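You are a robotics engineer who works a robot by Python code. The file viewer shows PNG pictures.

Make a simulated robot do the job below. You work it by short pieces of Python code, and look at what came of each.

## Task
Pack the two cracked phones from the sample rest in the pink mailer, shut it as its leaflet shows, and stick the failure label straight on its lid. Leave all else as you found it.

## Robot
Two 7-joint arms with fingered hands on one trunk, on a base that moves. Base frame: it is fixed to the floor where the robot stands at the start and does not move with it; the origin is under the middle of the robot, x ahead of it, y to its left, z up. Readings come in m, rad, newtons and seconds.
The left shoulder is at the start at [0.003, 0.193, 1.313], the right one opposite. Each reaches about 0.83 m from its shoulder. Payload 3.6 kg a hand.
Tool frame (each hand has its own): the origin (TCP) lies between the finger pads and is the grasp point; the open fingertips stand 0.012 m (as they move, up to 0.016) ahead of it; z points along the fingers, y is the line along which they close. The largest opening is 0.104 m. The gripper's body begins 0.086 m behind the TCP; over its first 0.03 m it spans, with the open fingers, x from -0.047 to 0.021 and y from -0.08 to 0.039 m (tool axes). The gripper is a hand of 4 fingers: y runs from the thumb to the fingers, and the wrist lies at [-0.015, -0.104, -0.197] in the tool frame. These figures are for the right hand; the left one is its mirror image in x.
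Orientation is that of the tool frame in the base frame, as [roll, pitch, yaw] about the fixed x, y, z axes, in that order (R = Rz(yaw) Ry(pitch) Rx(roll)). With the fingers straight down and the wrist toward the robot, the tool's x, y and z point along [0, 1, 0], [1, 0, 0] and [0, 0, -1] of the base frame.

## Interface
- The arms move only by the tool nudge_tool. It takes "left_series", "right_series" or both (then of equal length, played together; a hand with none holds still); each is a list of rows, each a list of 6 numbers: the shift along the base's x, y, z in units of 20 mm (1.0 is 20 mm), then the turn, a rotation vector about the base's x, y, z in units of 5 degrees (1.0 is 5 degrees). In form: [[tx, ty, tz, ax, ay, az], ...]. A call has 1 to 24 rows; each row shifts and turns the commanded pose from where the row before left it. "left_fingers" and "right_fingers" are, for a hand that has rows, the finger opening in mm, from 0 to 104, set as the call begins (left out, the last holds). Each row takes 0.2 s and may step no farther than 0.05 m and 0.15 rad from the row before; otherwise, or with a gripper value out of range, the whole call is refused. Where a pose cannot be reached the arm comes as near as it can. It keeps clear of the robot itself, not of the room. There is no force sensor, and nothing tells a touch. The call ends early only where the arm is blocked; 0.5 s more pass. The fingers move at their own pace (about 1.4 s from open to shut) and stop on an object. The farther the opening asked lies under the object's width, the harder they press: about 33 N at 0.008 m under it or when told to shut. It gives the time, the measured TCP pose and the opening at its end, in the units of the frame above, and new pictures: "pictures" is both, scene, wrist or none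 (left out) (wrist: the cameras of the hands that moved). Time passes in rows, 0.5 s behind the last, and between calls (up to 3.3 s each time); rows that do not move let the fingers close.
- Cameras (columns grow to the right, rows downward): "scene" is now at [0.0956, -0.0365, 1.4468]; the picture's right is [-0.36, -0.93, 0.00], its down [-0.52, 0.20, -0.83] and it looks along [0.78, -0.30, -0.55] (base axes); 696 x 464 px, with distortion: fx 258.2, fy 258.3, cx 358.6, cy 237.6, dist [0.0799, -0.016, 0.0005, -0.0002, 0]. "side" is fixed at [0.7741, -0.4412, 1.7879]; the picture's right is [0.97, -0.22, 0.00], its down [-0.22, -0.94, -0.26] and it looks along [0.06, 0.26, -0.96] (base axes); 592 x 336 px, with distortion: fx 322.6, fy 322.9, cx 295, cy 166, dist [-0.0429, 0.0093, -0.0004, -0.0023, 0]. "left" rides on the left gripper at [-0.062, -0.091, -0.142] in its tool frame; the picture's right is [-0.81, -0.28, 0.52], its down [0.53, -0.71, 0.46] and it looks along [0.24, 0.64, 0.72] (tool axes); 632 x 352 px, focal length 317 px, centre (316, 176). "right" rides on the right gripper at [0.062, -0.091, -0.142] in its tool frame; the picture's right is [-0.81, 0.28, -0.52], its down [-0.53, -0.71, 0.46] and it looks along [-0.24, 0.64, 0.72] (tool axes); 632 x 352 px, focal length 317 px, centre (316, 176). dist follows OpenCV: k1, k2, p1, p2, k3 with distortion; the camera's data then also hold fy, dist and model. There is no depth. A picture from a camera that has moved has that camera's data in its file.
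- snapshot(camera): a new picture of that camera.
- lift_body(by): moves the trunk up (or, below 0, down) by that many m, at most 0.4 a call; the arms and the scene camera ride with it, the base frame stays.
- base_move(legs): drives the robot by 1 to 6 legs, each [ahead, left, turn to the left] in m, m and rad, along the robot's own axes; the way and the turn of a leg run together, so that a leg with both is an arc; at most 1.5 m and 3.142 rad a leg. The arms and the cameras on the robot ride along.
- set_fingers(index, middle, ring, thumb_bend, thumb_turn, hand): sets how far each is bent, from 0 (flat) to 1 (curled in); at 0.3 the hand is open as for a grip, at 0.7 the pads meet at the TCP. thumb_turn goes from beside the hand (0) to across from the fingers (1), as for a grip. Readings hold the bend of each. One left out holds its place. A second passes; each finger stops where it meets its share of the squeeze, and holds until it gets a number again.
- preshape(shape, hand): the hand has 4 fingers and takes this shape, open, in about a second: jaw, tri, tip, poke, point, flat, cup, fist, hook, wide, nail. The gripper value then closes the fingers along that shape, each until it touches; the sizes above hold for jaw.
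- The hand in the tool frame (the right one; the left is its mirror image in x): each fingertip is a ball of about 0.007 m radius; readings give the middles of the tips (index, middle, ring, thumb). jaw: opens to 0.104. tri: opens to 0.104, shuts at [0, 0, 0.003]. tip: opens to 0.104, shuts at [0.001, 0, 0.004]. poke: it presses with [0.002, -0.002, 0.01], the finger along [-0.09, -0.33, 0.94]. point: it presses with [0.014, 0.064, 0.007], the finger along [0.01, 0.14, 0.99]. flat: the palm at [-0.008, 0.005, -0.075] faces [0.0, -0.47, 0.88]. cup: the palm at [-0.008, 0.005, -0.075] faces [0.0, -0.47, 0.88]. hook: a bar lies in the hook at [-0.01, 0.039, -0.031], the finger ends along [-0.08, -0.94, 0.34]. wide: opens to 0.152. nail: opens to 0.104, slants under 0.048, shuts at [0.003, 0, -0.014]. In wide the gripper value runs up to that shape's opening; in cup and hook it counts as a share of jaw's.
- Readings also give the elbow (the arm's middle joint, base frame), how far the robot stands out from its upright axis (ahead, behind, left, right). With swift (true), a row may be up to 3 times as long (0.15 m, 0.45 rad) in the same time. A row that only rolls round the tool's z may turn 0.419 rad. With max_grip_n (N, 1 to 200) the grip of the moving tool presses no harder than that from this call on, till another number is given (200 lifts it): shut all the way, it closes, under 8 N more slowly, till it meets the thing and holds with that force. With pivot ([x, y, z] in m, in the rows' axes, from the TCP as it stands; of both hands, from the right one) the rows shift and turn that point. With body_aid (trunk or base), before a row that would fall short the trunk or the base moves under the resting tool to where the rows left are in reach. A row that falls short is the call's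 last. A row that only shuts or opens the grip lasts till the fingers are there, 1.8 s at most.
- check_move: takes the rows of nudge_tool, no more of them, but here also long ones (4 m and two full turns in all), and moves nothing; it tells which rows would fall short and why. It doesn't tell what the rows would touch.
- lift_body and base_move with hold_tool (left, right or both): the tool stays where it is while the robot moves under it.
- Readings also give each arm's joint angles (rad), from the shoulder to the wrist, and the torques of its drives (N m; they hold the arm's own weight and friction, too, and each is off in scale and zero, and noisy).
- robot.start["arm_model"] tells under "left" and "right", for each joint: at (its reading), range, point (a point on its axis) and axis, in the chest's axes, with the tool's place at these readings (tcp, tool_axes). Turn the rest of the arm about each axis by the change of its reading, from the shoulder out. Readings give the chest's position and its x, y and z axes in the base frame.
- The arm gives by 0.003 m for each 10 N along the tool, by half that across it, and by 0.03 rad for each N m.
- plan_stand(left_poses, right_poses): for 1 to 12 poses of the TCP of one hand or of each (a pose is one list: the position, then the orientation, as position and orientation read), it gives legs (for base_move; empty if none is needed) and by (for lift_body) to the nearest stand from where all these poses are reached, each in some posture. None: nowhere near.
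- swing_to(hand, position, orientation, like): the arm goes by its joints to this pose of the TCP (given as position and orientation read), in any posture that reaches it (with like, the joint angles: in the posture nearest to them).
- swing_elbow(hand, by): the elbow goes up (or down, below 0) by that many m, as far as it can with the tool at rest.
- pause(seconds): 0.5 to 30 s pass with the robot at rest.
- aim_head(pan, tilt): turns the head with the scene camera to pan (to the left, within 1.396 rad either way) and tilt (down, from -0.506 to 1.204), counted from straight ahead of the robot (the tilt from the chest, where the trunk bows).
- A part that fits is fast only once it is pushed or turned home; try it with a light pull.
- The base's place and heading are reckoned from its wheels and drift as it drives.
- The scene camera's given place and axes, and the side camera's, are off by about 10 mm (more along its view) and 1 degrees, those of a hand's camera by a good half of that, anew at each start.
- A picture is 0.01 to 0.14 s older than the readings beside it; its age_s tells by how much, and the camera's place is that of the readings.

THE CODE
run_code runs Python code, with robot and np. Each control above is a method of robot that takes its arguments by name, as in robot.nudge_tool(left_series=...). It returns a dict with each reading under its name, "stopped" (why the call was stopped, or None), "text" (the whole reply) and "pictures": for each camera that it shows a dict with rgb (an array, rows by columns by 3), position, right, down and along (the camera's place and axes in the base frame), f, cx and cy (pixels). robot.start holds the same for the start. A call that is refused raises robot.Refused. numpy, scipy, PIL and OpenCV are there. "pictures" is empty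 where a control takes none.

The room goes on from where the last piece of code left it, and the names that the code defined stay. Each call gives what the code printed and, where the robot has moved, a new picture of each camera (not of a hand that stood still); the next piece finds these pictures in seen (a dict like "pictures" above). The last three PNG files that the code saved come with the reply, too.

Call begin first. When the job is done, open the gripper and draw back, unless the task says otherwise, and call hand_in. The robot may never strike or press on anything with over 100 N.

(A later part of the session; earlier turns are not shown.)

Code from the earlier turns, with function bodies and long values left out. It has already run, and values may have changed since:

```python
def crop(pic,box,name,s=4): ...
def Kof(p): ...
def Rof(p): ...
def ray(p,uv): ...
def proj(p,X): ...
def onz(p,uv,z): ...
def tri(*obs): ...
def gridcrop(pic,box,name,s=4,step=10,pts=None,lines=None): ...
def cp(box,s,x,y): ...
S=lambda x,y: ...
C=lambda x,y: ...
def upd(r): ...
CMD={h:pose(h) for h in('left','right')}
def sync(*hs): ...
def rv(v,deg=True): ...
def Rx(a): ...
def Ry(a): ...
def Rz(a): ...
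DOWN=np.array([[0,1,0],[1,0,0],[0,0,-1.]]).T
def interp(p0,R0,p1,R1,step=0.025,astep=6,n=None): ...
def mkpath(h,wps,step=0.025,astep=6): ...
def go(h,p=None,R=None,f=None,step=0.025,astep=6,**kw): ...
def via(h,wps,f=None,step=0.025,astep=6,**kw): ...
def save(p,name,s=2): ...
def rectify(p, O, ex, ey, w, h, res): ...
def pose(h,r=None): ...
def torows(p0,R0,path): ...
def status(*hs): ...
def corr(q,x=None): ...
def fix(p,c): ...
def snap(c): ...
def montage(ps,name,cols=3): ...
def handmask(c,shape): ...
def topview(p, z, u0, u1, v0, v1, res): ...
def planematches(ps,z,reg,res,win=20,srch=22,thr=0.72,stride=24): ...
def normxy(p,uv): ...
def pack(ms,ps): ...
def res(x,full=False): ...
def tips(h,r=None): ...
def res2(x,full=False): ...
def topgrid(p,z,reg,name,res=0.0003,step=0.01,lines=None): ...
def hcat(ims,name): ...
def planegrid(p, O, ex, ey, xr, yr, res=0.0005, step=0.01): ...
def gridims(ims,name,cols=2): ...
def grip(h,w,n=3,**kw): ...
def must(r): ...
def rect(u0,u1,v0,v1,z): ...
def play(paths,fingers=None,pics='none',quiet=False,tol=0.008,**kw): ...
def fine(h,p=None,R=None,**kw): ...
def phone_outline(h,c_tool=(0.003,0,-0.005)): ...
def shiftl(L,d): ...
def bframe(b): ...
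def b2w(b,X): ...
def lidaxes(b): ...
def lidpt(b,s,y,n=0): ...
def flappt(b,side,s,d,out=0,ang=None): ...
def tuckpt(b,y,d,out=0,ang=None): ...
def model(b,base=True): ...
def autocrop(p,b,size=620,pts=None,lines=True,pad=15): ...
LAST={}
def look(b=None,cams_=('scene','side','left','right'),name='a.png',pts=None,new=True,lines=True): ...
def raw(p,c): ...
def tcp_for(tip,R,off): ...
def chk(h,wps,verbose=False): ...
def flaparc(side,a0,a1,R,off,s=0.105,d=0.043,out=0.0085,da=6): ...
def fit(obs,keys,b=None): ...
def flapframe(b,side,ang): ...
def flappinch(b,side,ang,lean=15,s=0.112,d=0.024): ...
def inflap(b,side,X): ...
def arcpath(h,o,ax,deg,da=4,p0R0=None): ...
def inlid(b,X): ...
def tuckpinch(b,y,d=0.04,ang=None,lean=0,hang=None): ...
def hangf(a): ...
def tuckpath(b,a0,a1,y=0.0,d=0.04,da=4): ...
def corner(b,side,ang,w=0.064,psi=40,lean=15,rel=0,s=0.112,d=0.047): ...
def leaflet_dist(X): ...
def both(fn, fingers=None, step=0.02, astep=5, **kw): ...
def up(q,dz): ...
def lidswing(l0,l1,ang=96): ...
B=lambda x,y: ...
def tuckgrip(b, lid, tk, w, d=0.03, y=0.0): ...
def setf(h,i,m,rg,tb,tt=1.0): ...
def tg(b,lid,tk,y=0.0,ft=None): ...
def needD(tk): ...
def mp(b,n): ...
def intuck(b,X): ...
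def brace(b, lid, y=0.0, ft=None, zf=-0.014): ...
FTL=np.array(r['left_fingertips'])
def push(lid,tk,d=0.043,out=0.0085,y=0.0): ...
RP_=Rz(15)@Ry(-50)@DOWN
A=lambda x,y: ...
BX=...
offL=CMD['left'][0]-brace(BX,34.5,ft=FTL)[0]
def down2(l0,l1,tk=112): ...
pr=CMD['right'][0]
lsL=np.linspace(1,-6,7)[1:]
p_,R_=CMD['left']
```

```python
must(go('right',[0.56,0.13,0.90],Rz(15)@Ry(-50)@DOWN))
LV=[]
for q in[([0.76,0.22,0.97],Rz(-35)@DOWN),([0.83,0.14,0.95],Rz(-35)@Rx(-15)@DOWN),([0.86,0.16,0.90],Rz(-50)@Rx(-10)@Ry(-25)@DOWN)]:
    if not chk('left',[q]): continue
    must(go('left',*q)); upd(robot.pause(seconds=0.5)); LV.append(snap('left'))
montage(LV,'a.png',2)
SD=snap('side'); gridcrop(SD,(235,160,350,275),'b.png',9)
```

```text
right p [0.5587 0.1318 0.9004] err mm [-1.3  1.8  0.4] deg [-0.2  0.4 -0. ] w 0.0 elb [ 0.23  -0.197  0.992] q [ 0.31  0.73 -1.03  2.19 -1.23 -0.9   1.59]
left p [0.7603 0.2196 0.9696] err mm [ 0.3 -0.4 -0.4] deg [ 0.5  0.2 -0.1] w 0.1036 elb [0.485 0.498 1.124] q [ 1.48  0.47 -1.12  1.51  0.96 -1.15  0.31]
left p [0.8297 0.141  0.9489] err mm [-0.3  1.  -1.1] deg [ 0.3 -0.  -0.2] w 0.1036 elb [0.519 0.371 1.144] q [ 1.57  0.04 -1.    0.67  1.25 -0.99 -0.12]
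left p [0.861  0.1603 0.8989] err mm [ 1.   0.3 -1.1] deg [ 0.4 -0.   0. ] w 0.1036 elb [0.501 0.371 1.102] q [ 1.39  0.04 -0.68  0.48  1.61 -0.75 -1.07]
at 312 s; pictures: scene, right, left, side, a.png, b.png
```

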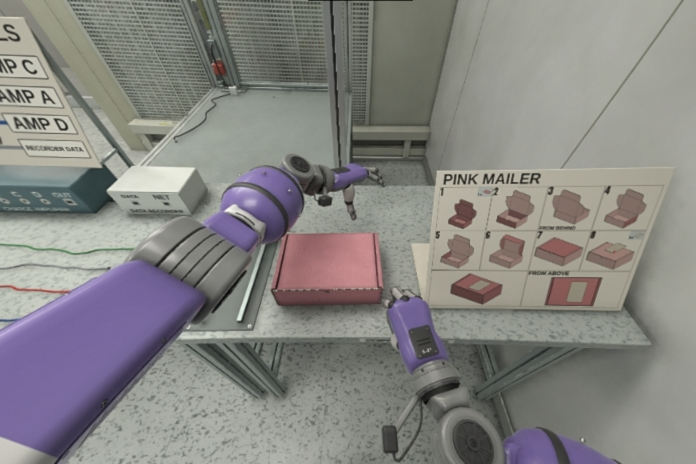

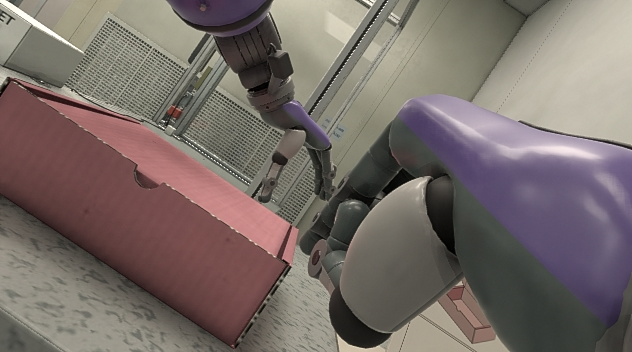

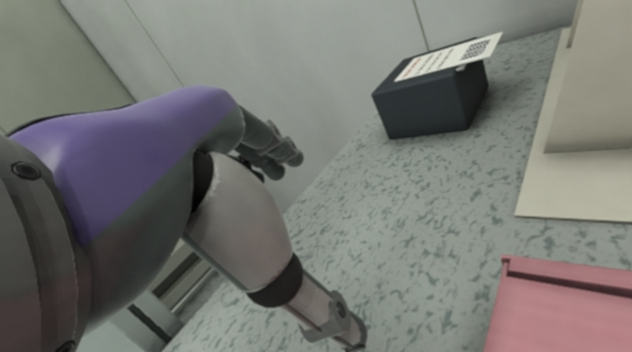

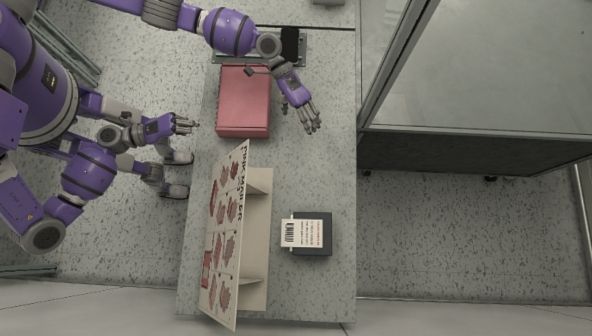

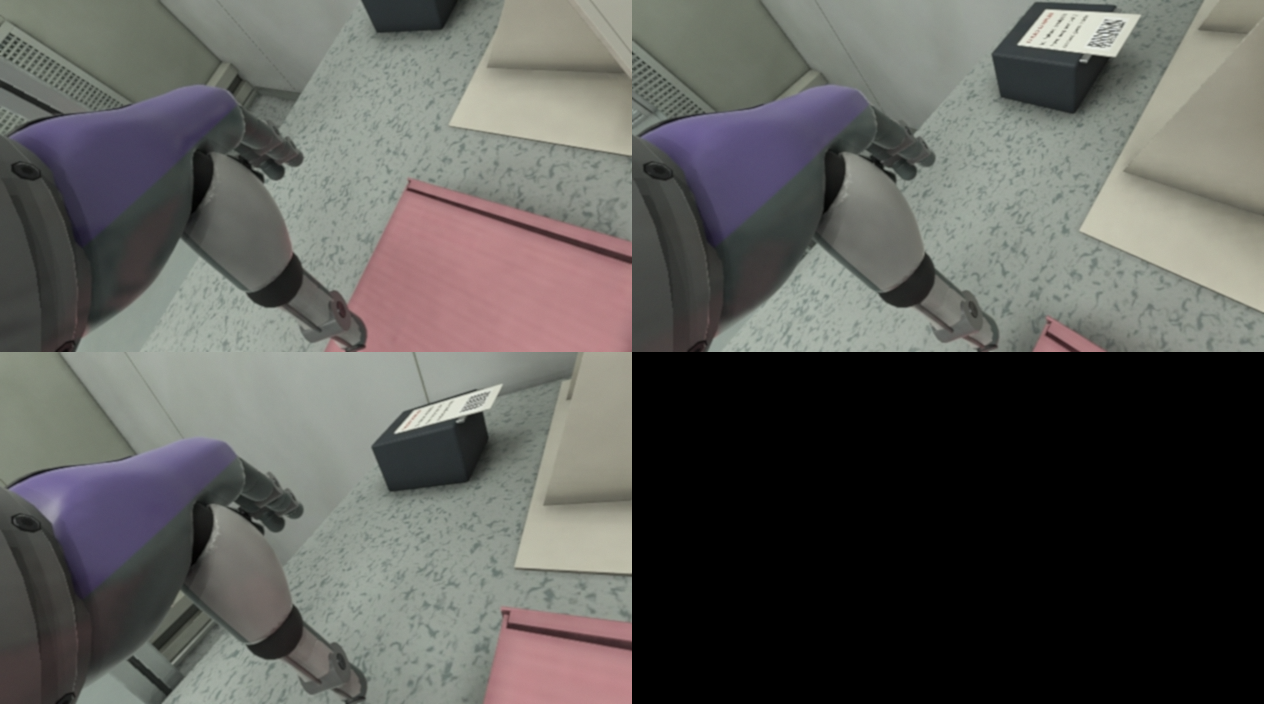

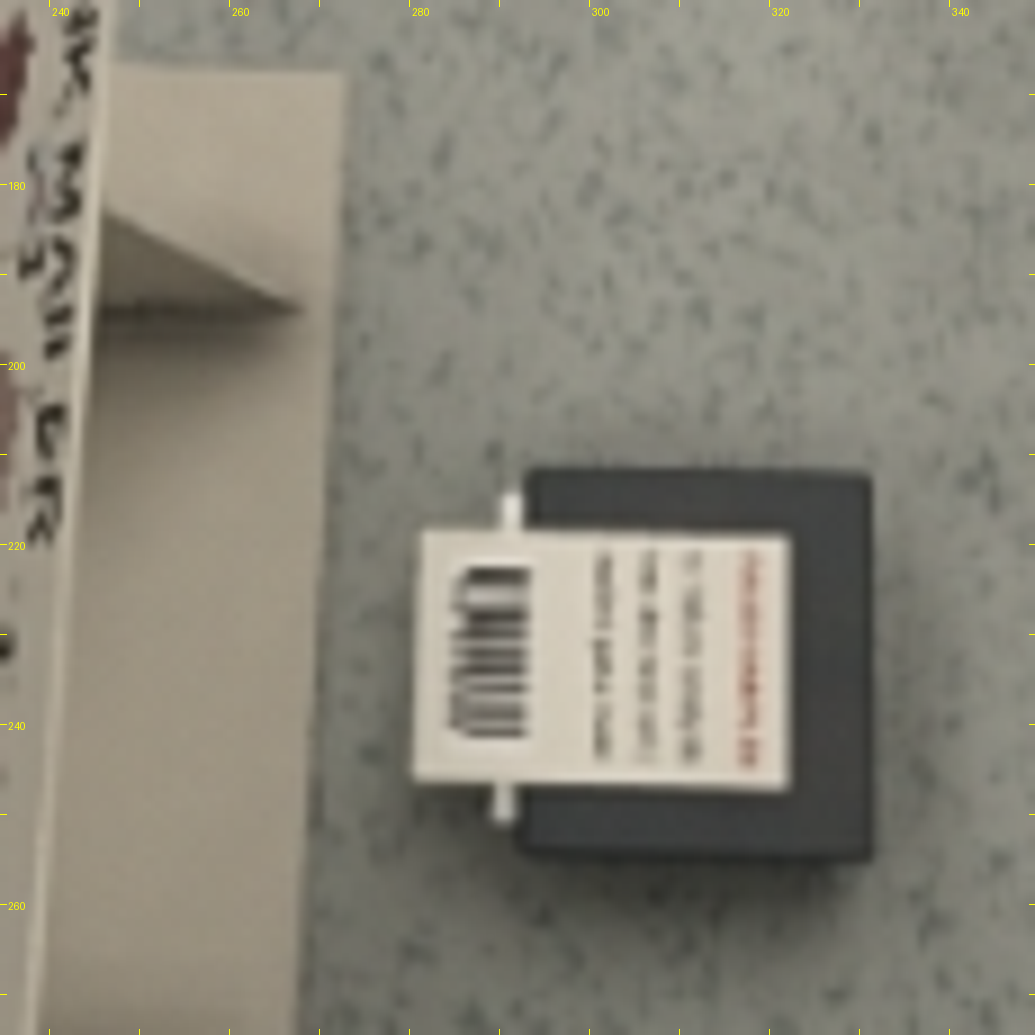

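```python
status()
import inspect
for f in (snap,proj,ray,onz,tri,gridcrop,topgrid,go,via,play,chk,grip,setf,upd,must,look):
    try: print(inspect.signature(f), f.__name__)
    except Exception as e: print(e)
from PIL import Image
S=snap('scene'); D=snap('side'); Lc=snap('left')
Image.fromarray(S['rgb']).resize((1392,928),Image.LANCZOS).save('a.png')
Image.fromarray(D['rgb']).resize((1480,840),Image.LANCZOS).save('b.png')
Image.fromarray(Lc['rgb']).resize((1264,704),Image.LANCZOS).save('c.png')
print(S.keys())
```

```text
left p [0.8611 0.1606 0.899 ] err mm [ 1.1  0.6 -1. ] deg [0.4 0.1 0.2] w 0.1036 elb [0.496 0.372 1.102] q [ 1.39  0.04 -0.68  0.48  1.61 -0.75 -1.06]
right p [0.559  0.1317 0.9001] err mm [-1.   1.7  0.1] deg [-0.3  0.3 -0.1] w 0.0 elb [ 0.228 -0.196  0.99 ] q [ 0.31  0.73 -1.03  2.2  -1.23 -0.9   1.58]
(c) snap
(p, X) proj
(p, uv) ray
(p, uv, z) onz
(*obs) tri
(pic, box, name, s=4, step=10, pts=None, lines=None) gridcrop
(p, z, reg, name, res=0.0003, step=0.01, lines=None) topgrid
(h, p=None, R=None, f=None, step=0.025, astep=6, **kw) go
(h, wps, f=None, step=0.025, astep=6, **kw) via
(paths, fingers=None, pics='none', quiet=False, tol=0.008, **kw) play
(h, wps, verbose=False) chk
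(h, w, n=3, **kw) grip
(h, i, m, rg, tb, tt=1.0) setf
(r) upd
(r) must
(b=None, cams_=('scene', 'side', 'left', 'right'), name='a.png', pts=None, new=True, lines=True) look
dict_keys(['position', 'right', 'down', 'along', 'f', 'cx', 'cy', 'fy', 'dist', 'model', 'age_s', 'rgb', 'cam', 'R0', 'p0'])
at 312 s; pictures: a.png, b.png, c.png
```

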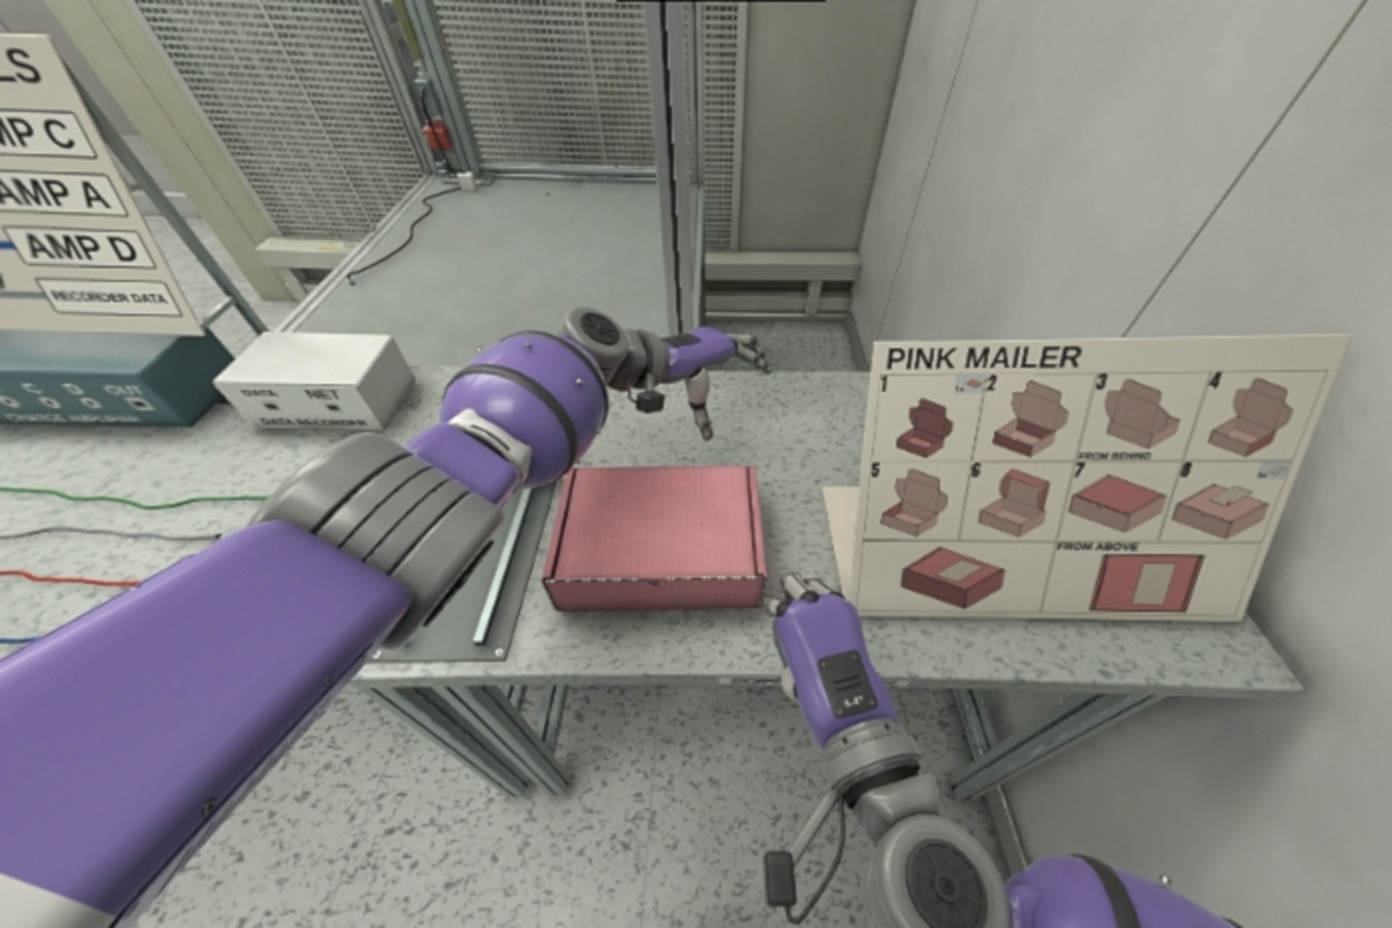

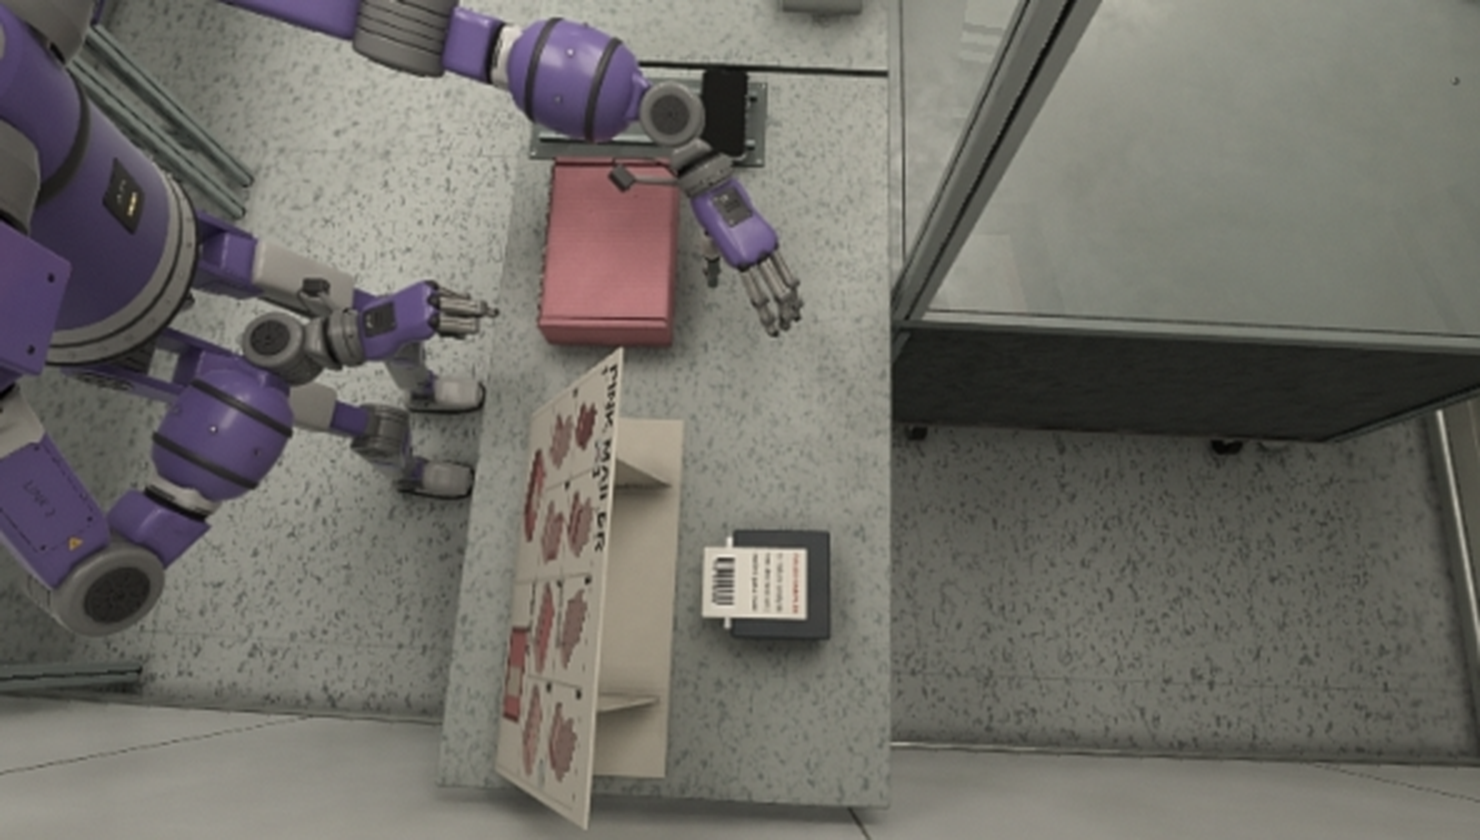

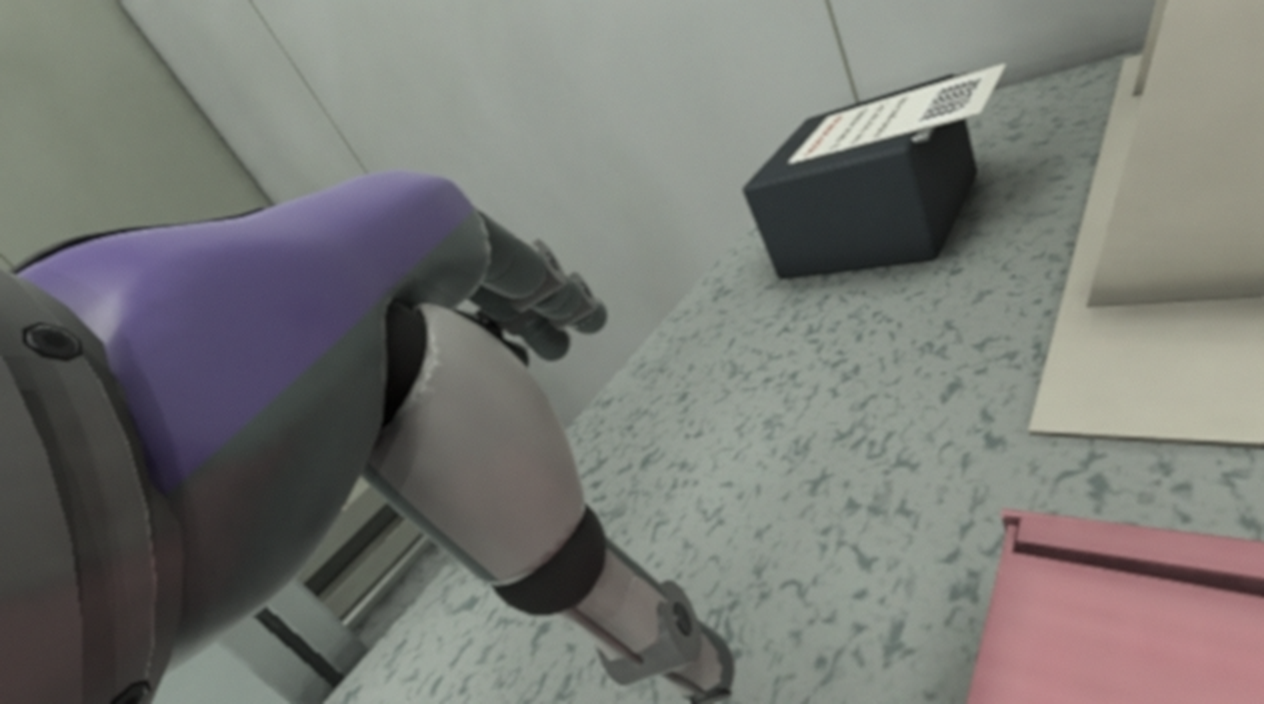

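```python
gridcrop(Lc,(360,20,520,150),'a.png',s=8)
gridcrop(D,(268,200,348,265),'b.png',s=14,step=5)
gridcrop(LV[1],(350,0,530,120),'c.png',s=7)
print(Lc['position'],LV[0]['position'],LV[1]['position'],LV[2]['position'],D['position'])
```

```text
[0.7253 0.2436 1.0015] [0.6417 0.2221 1.1168] [0.7359 0.1769 1.1066] [0.7253 0.2436 1.0015] [ 0.8695 -0.2237  1.7936]
at 312 s; pictures: a.png, b.png, c.png
```

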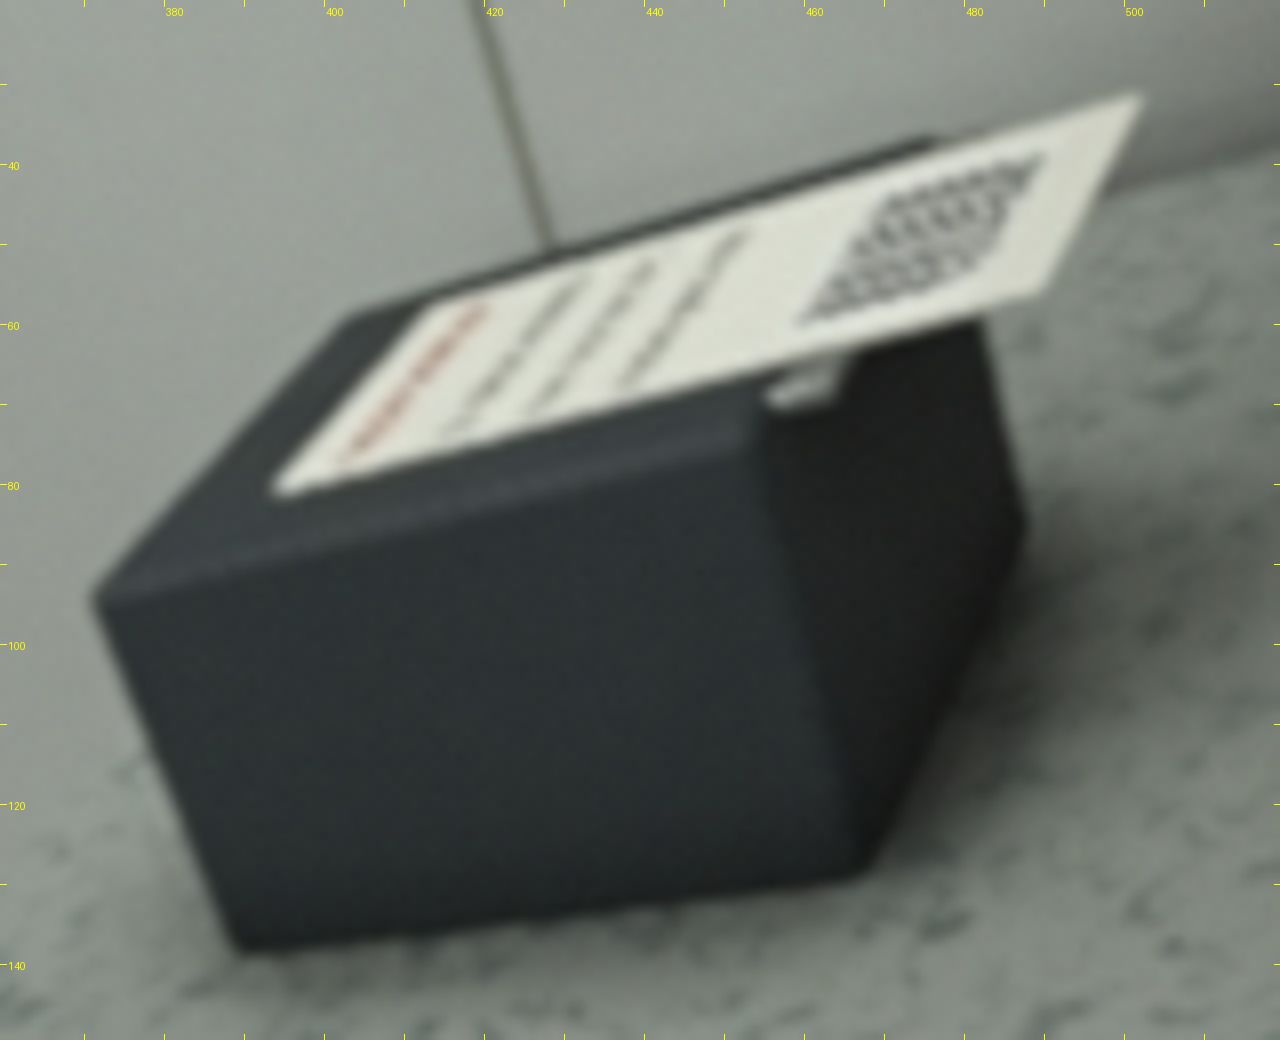

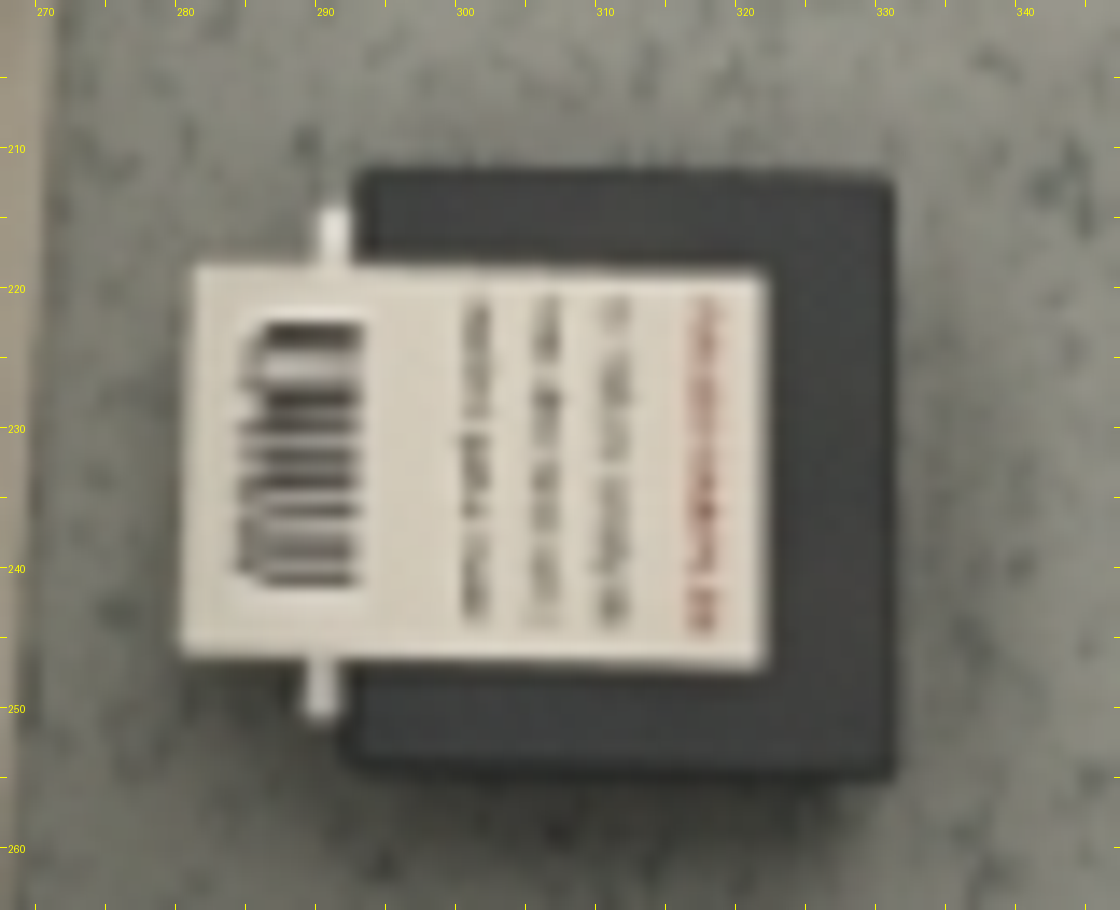

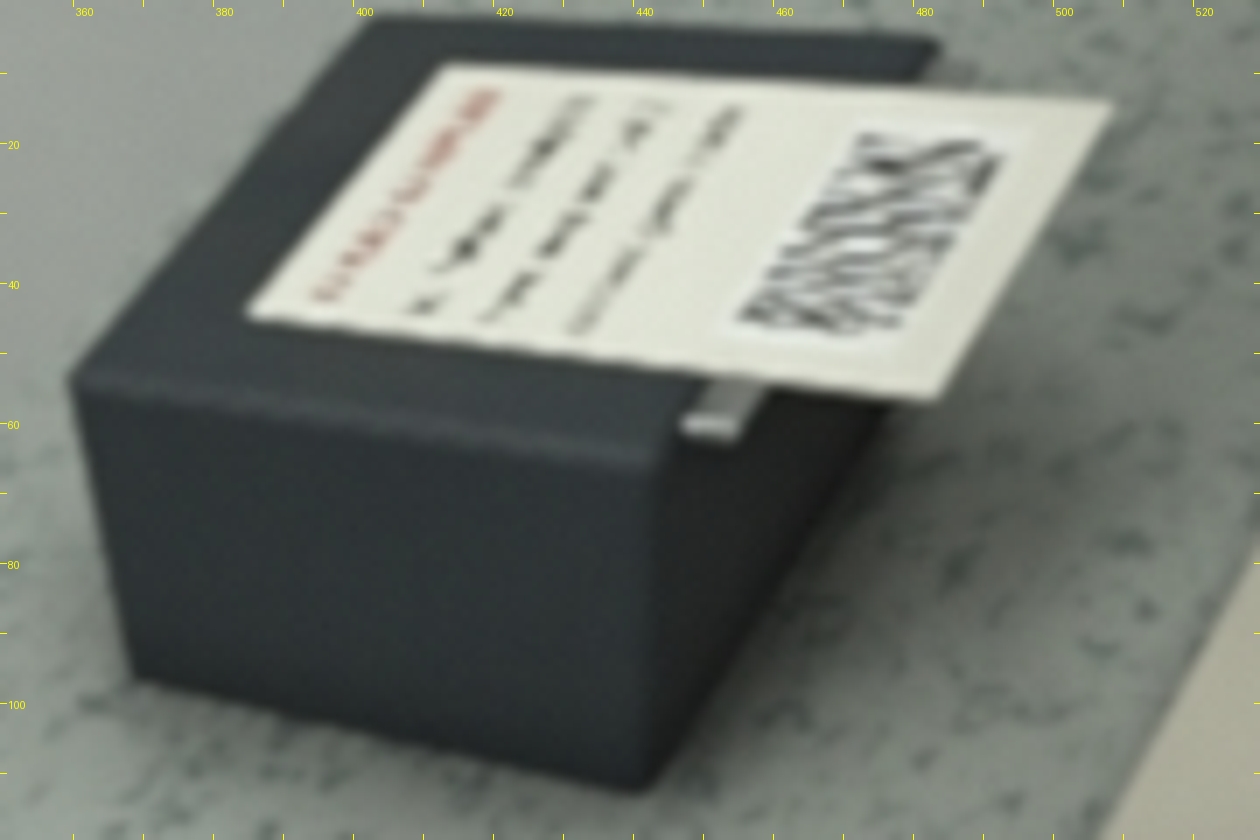

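```python
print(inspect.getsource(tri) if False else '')
o1=((360,20),8); o2=((268,200),14); o3=((350,0),7)
def P(o,x,y): return cp(o[0],o[1],x,y)
print(P(o1,270,493))
obs={'BL':((270,493),(766,272),(243,315)),
     'BR':((428,302),(766,670),(443,63)),
     'FR':((1145,93),(180,655),(1117,103)),
     'FL':((1042,293),(193,262),(941,402)),
     'barL':((765,403),(350,205),(680,430)),
     'barFL':((832,400),(320,205),(737,435)),
     'dBL':((90,598),(895,176),(66,378)),
     'dFL':((752,445),(355,170),(652,465)),
     'dBR':((345,315),(895,780),(372,15)),
     'dFR':((935,137),(338,768),(945,40))}
LBL={}
for k,(a,b,c) in obs.items():
    r=tri((Lc,P(o1,*a)),(D,P(o2,*b)),(LV[1],P(o3,*c)))
    print(k,r)
    LBL[k]=r
for a in [(238,955),(868,880),(1030,528)]: print(onz(Lc,P(o1,*a),0.8004))
for a in [(133,678),(645,796)]: print(onz(LV[1],P(o3,*a),0.8004))
```

```text
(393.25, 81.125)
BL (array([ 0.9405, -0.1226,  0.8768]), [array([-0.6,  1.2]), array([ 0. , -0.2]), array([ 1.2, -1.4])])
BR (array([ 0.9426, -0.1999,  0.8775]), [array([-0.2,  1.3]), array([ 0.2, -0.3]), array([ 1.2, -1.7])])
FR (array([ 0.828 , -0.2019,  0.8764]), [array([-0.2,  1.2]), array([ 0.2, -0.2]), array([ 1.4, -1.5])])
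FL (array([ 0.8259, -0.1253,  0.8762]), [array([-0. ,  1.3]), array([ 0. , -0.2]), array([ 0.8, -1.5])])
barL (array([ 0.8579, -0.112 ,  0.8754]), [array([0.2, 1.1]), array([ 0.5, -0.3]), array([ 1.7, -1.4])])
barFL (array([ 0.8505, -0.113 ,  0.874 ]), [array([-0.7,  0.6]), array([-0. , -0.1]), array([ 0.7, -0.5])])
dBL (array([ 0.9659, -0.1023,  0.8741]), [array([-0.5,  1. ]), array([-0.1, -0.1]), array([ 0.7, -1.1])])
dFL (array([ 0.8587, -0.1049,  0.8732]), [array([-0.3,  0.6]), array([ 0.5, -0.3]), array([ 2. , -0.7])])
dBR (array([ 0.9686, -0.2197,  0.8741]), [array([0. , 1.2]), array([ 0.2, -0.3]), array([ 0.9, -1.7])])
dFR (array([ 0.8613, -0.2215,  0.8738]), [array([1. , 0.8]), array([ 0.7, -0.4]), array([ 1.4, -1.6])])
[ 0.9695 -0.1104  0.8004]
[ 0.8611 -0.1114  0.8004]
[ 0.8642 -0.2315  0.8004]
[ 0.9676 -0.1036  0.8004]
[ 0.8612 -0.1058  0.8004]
at 312 s; pictures: none, as the robot has not moved
```

```python
print(BX)
Rp=Rx(-12)@Rz(4)@DOWN
p,R=pose('left')
w=[(p+[0,0.01,0.07],R),(np.array([0.76,0.32,0.97]),Rz(-20)@Rx(-10)@Ry(-10)@DOWN),(np.array([0.688,0.392,0.93]),Rp)]
print(chk('left',w+[(np.array([0.688,0.388,0.855]),Rp),(np.array([0.688,0.32,0.855]),Rp)],True))
must(via('left',w,f=85))
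print(tips('left'))
look()
```

```text
{'u': 0.7675, 'v': 0.2514, 'yaw': 0.655, 'lid': 0, 'fl': 88.4791, 'fr': 91.6664, 'tk': 90}
every row is in reach
left fingertips at the last pose, as now bent (base frame): [[0.804, 0.113, 0.851], [0.807, 0.13, 0.847], [0.811, 0.145, 0.847], [0.688, 0.139, 0.854]]
True
left p [0.6876 0.391  0.9287] err mm [-0.4 -1.  -1.3] deg [0.2 0.3 0.2] w 0.0846 elb [0.359 0.617 1.094] q [ 1.02  0.93 -0.8   1.94  0.74 -1.16  0.94]
[[0.7381 0.3875 0.9244]
 [0.7363 0.405  0.9217]
 [0.7347 0.4208 0.9222]
 [0.6371 0.3867 0.9261]]
at 316 s; pictures: scene, left, side, a.png
```

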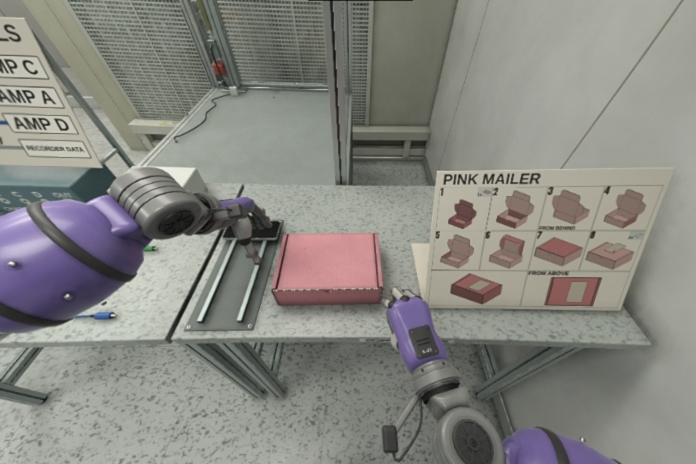

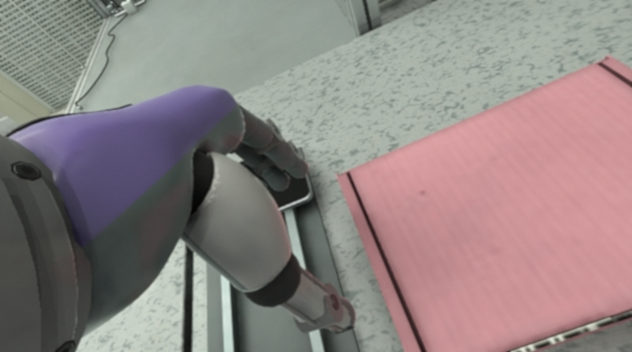

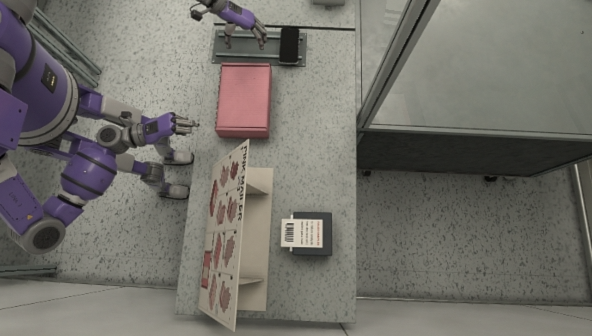

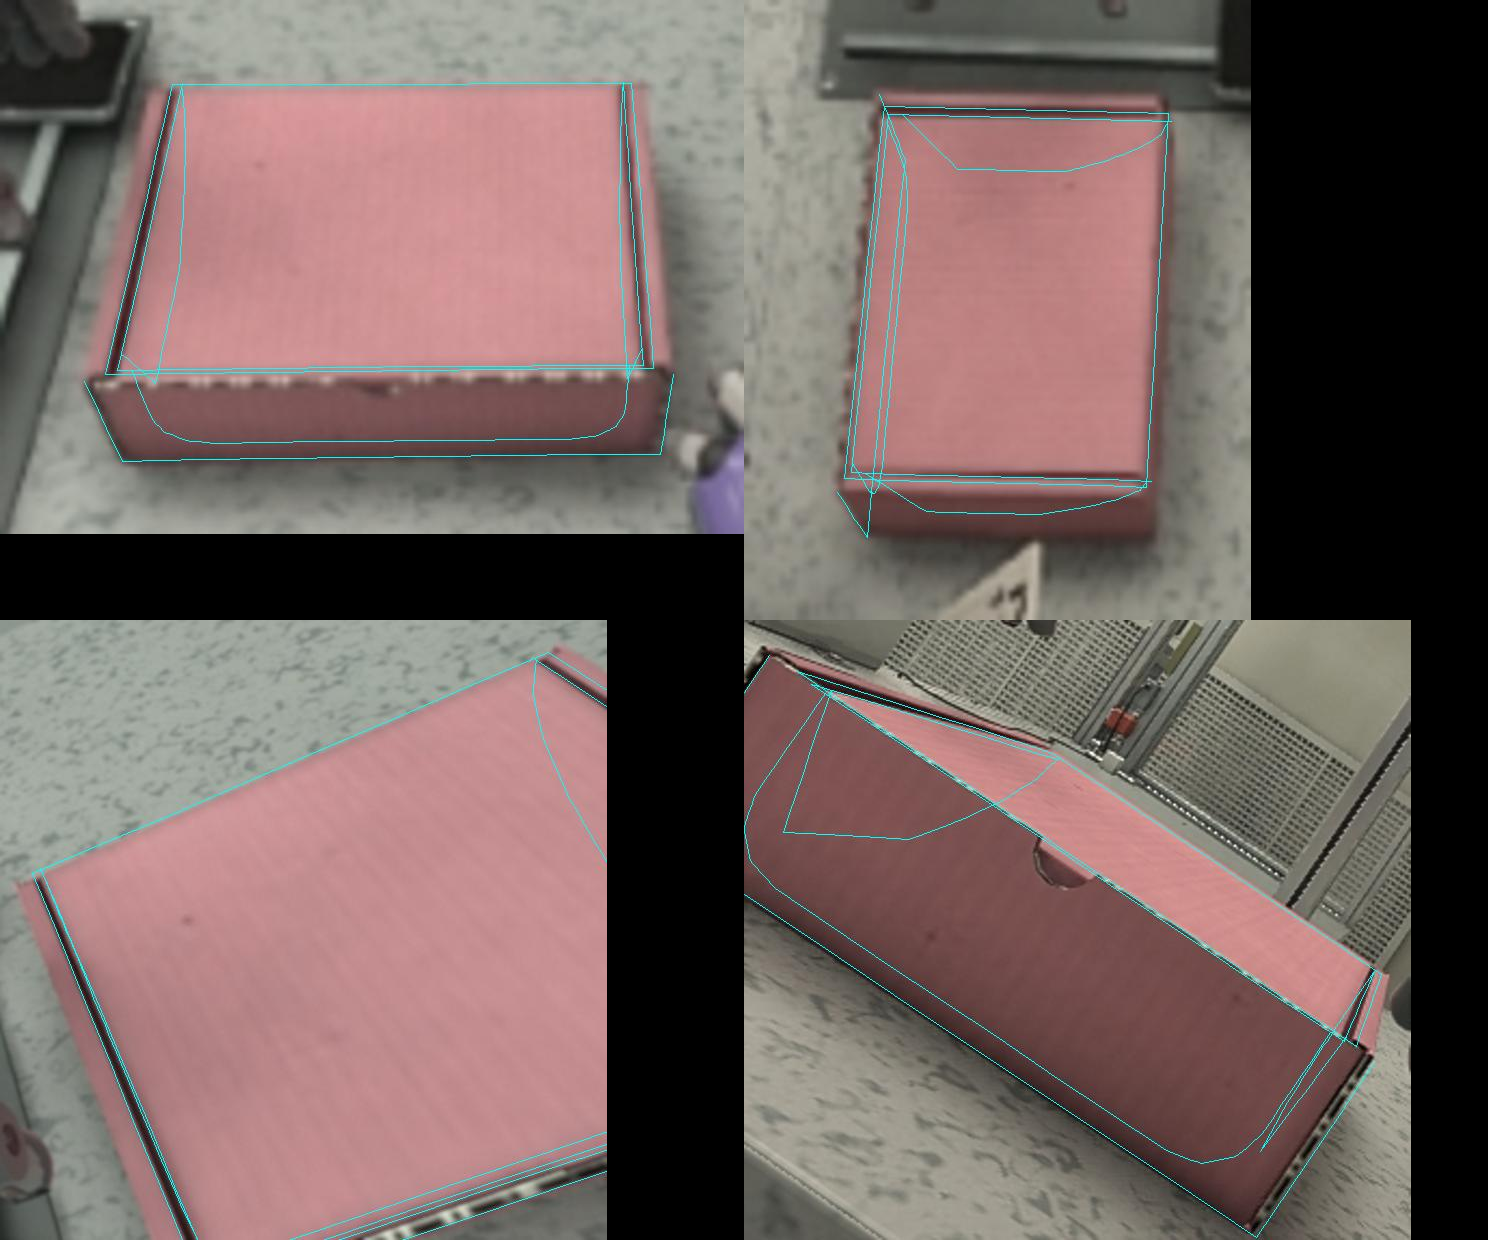

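```python
must(go('left',np.array([0.688,0.392,0.856]),Rp,step=0.015))
print(tips('left'))
must(go('left',np.array([0.682,0.325,0.856]),Rp,step=0.005))
print(tips('left'))
must(via('left',[(np.array([0.682,0.34,0.858]),Rp),(np.array([0.682,0.35,0.94]),Rp)],step=0.015))
BX['v']=0.196; BX['u']=0.763
look()
```

```text
left p [0.6888 0.3893 0.8541] err mm [ 0.8 -2.7 -1.9] deg [ 0.4  0.4 -0.1] w 0.0846 elb [0.348 0.604 1.068] q [ 0.92  0.87 -0.86  1.8   0.62 -0.99  0.94]
[[0.7393 0.3857 0.8497]
 [0.7376 0.4031 0.847 ]
 [0.736  0.419  0.8475]
 [0.6382 0.3852 0.8516]]
left p [0.682  0.3255 0.8547] err mm [-0.   0.5 -1.3] deg [0.4 0.4 0. ] w 0.0844 elb [0.365 0.569 1.042] q [ 0.93  0.73 -0.89  1.85  0.48 -1.13  1.04]
[[0.7314 0.3222 0.851 ]
 [0.7307 0.3394 0.8476]
 [0.7291 0.3552 0.8481]
 [0.6309 0.3214 0.8534]]
left p [0.6808 0.3491 0.939 ] err mm [-1.2 -0.9 -1. ] deg [0.4 0.3 0. ] w 0.0839 elb [0.372 0.596 1.078] q [ 1.04  0.84 -0.82  2.    0.66 -1.28  1.02]
at 323 s; pictures: scene, left, side, a.png
```

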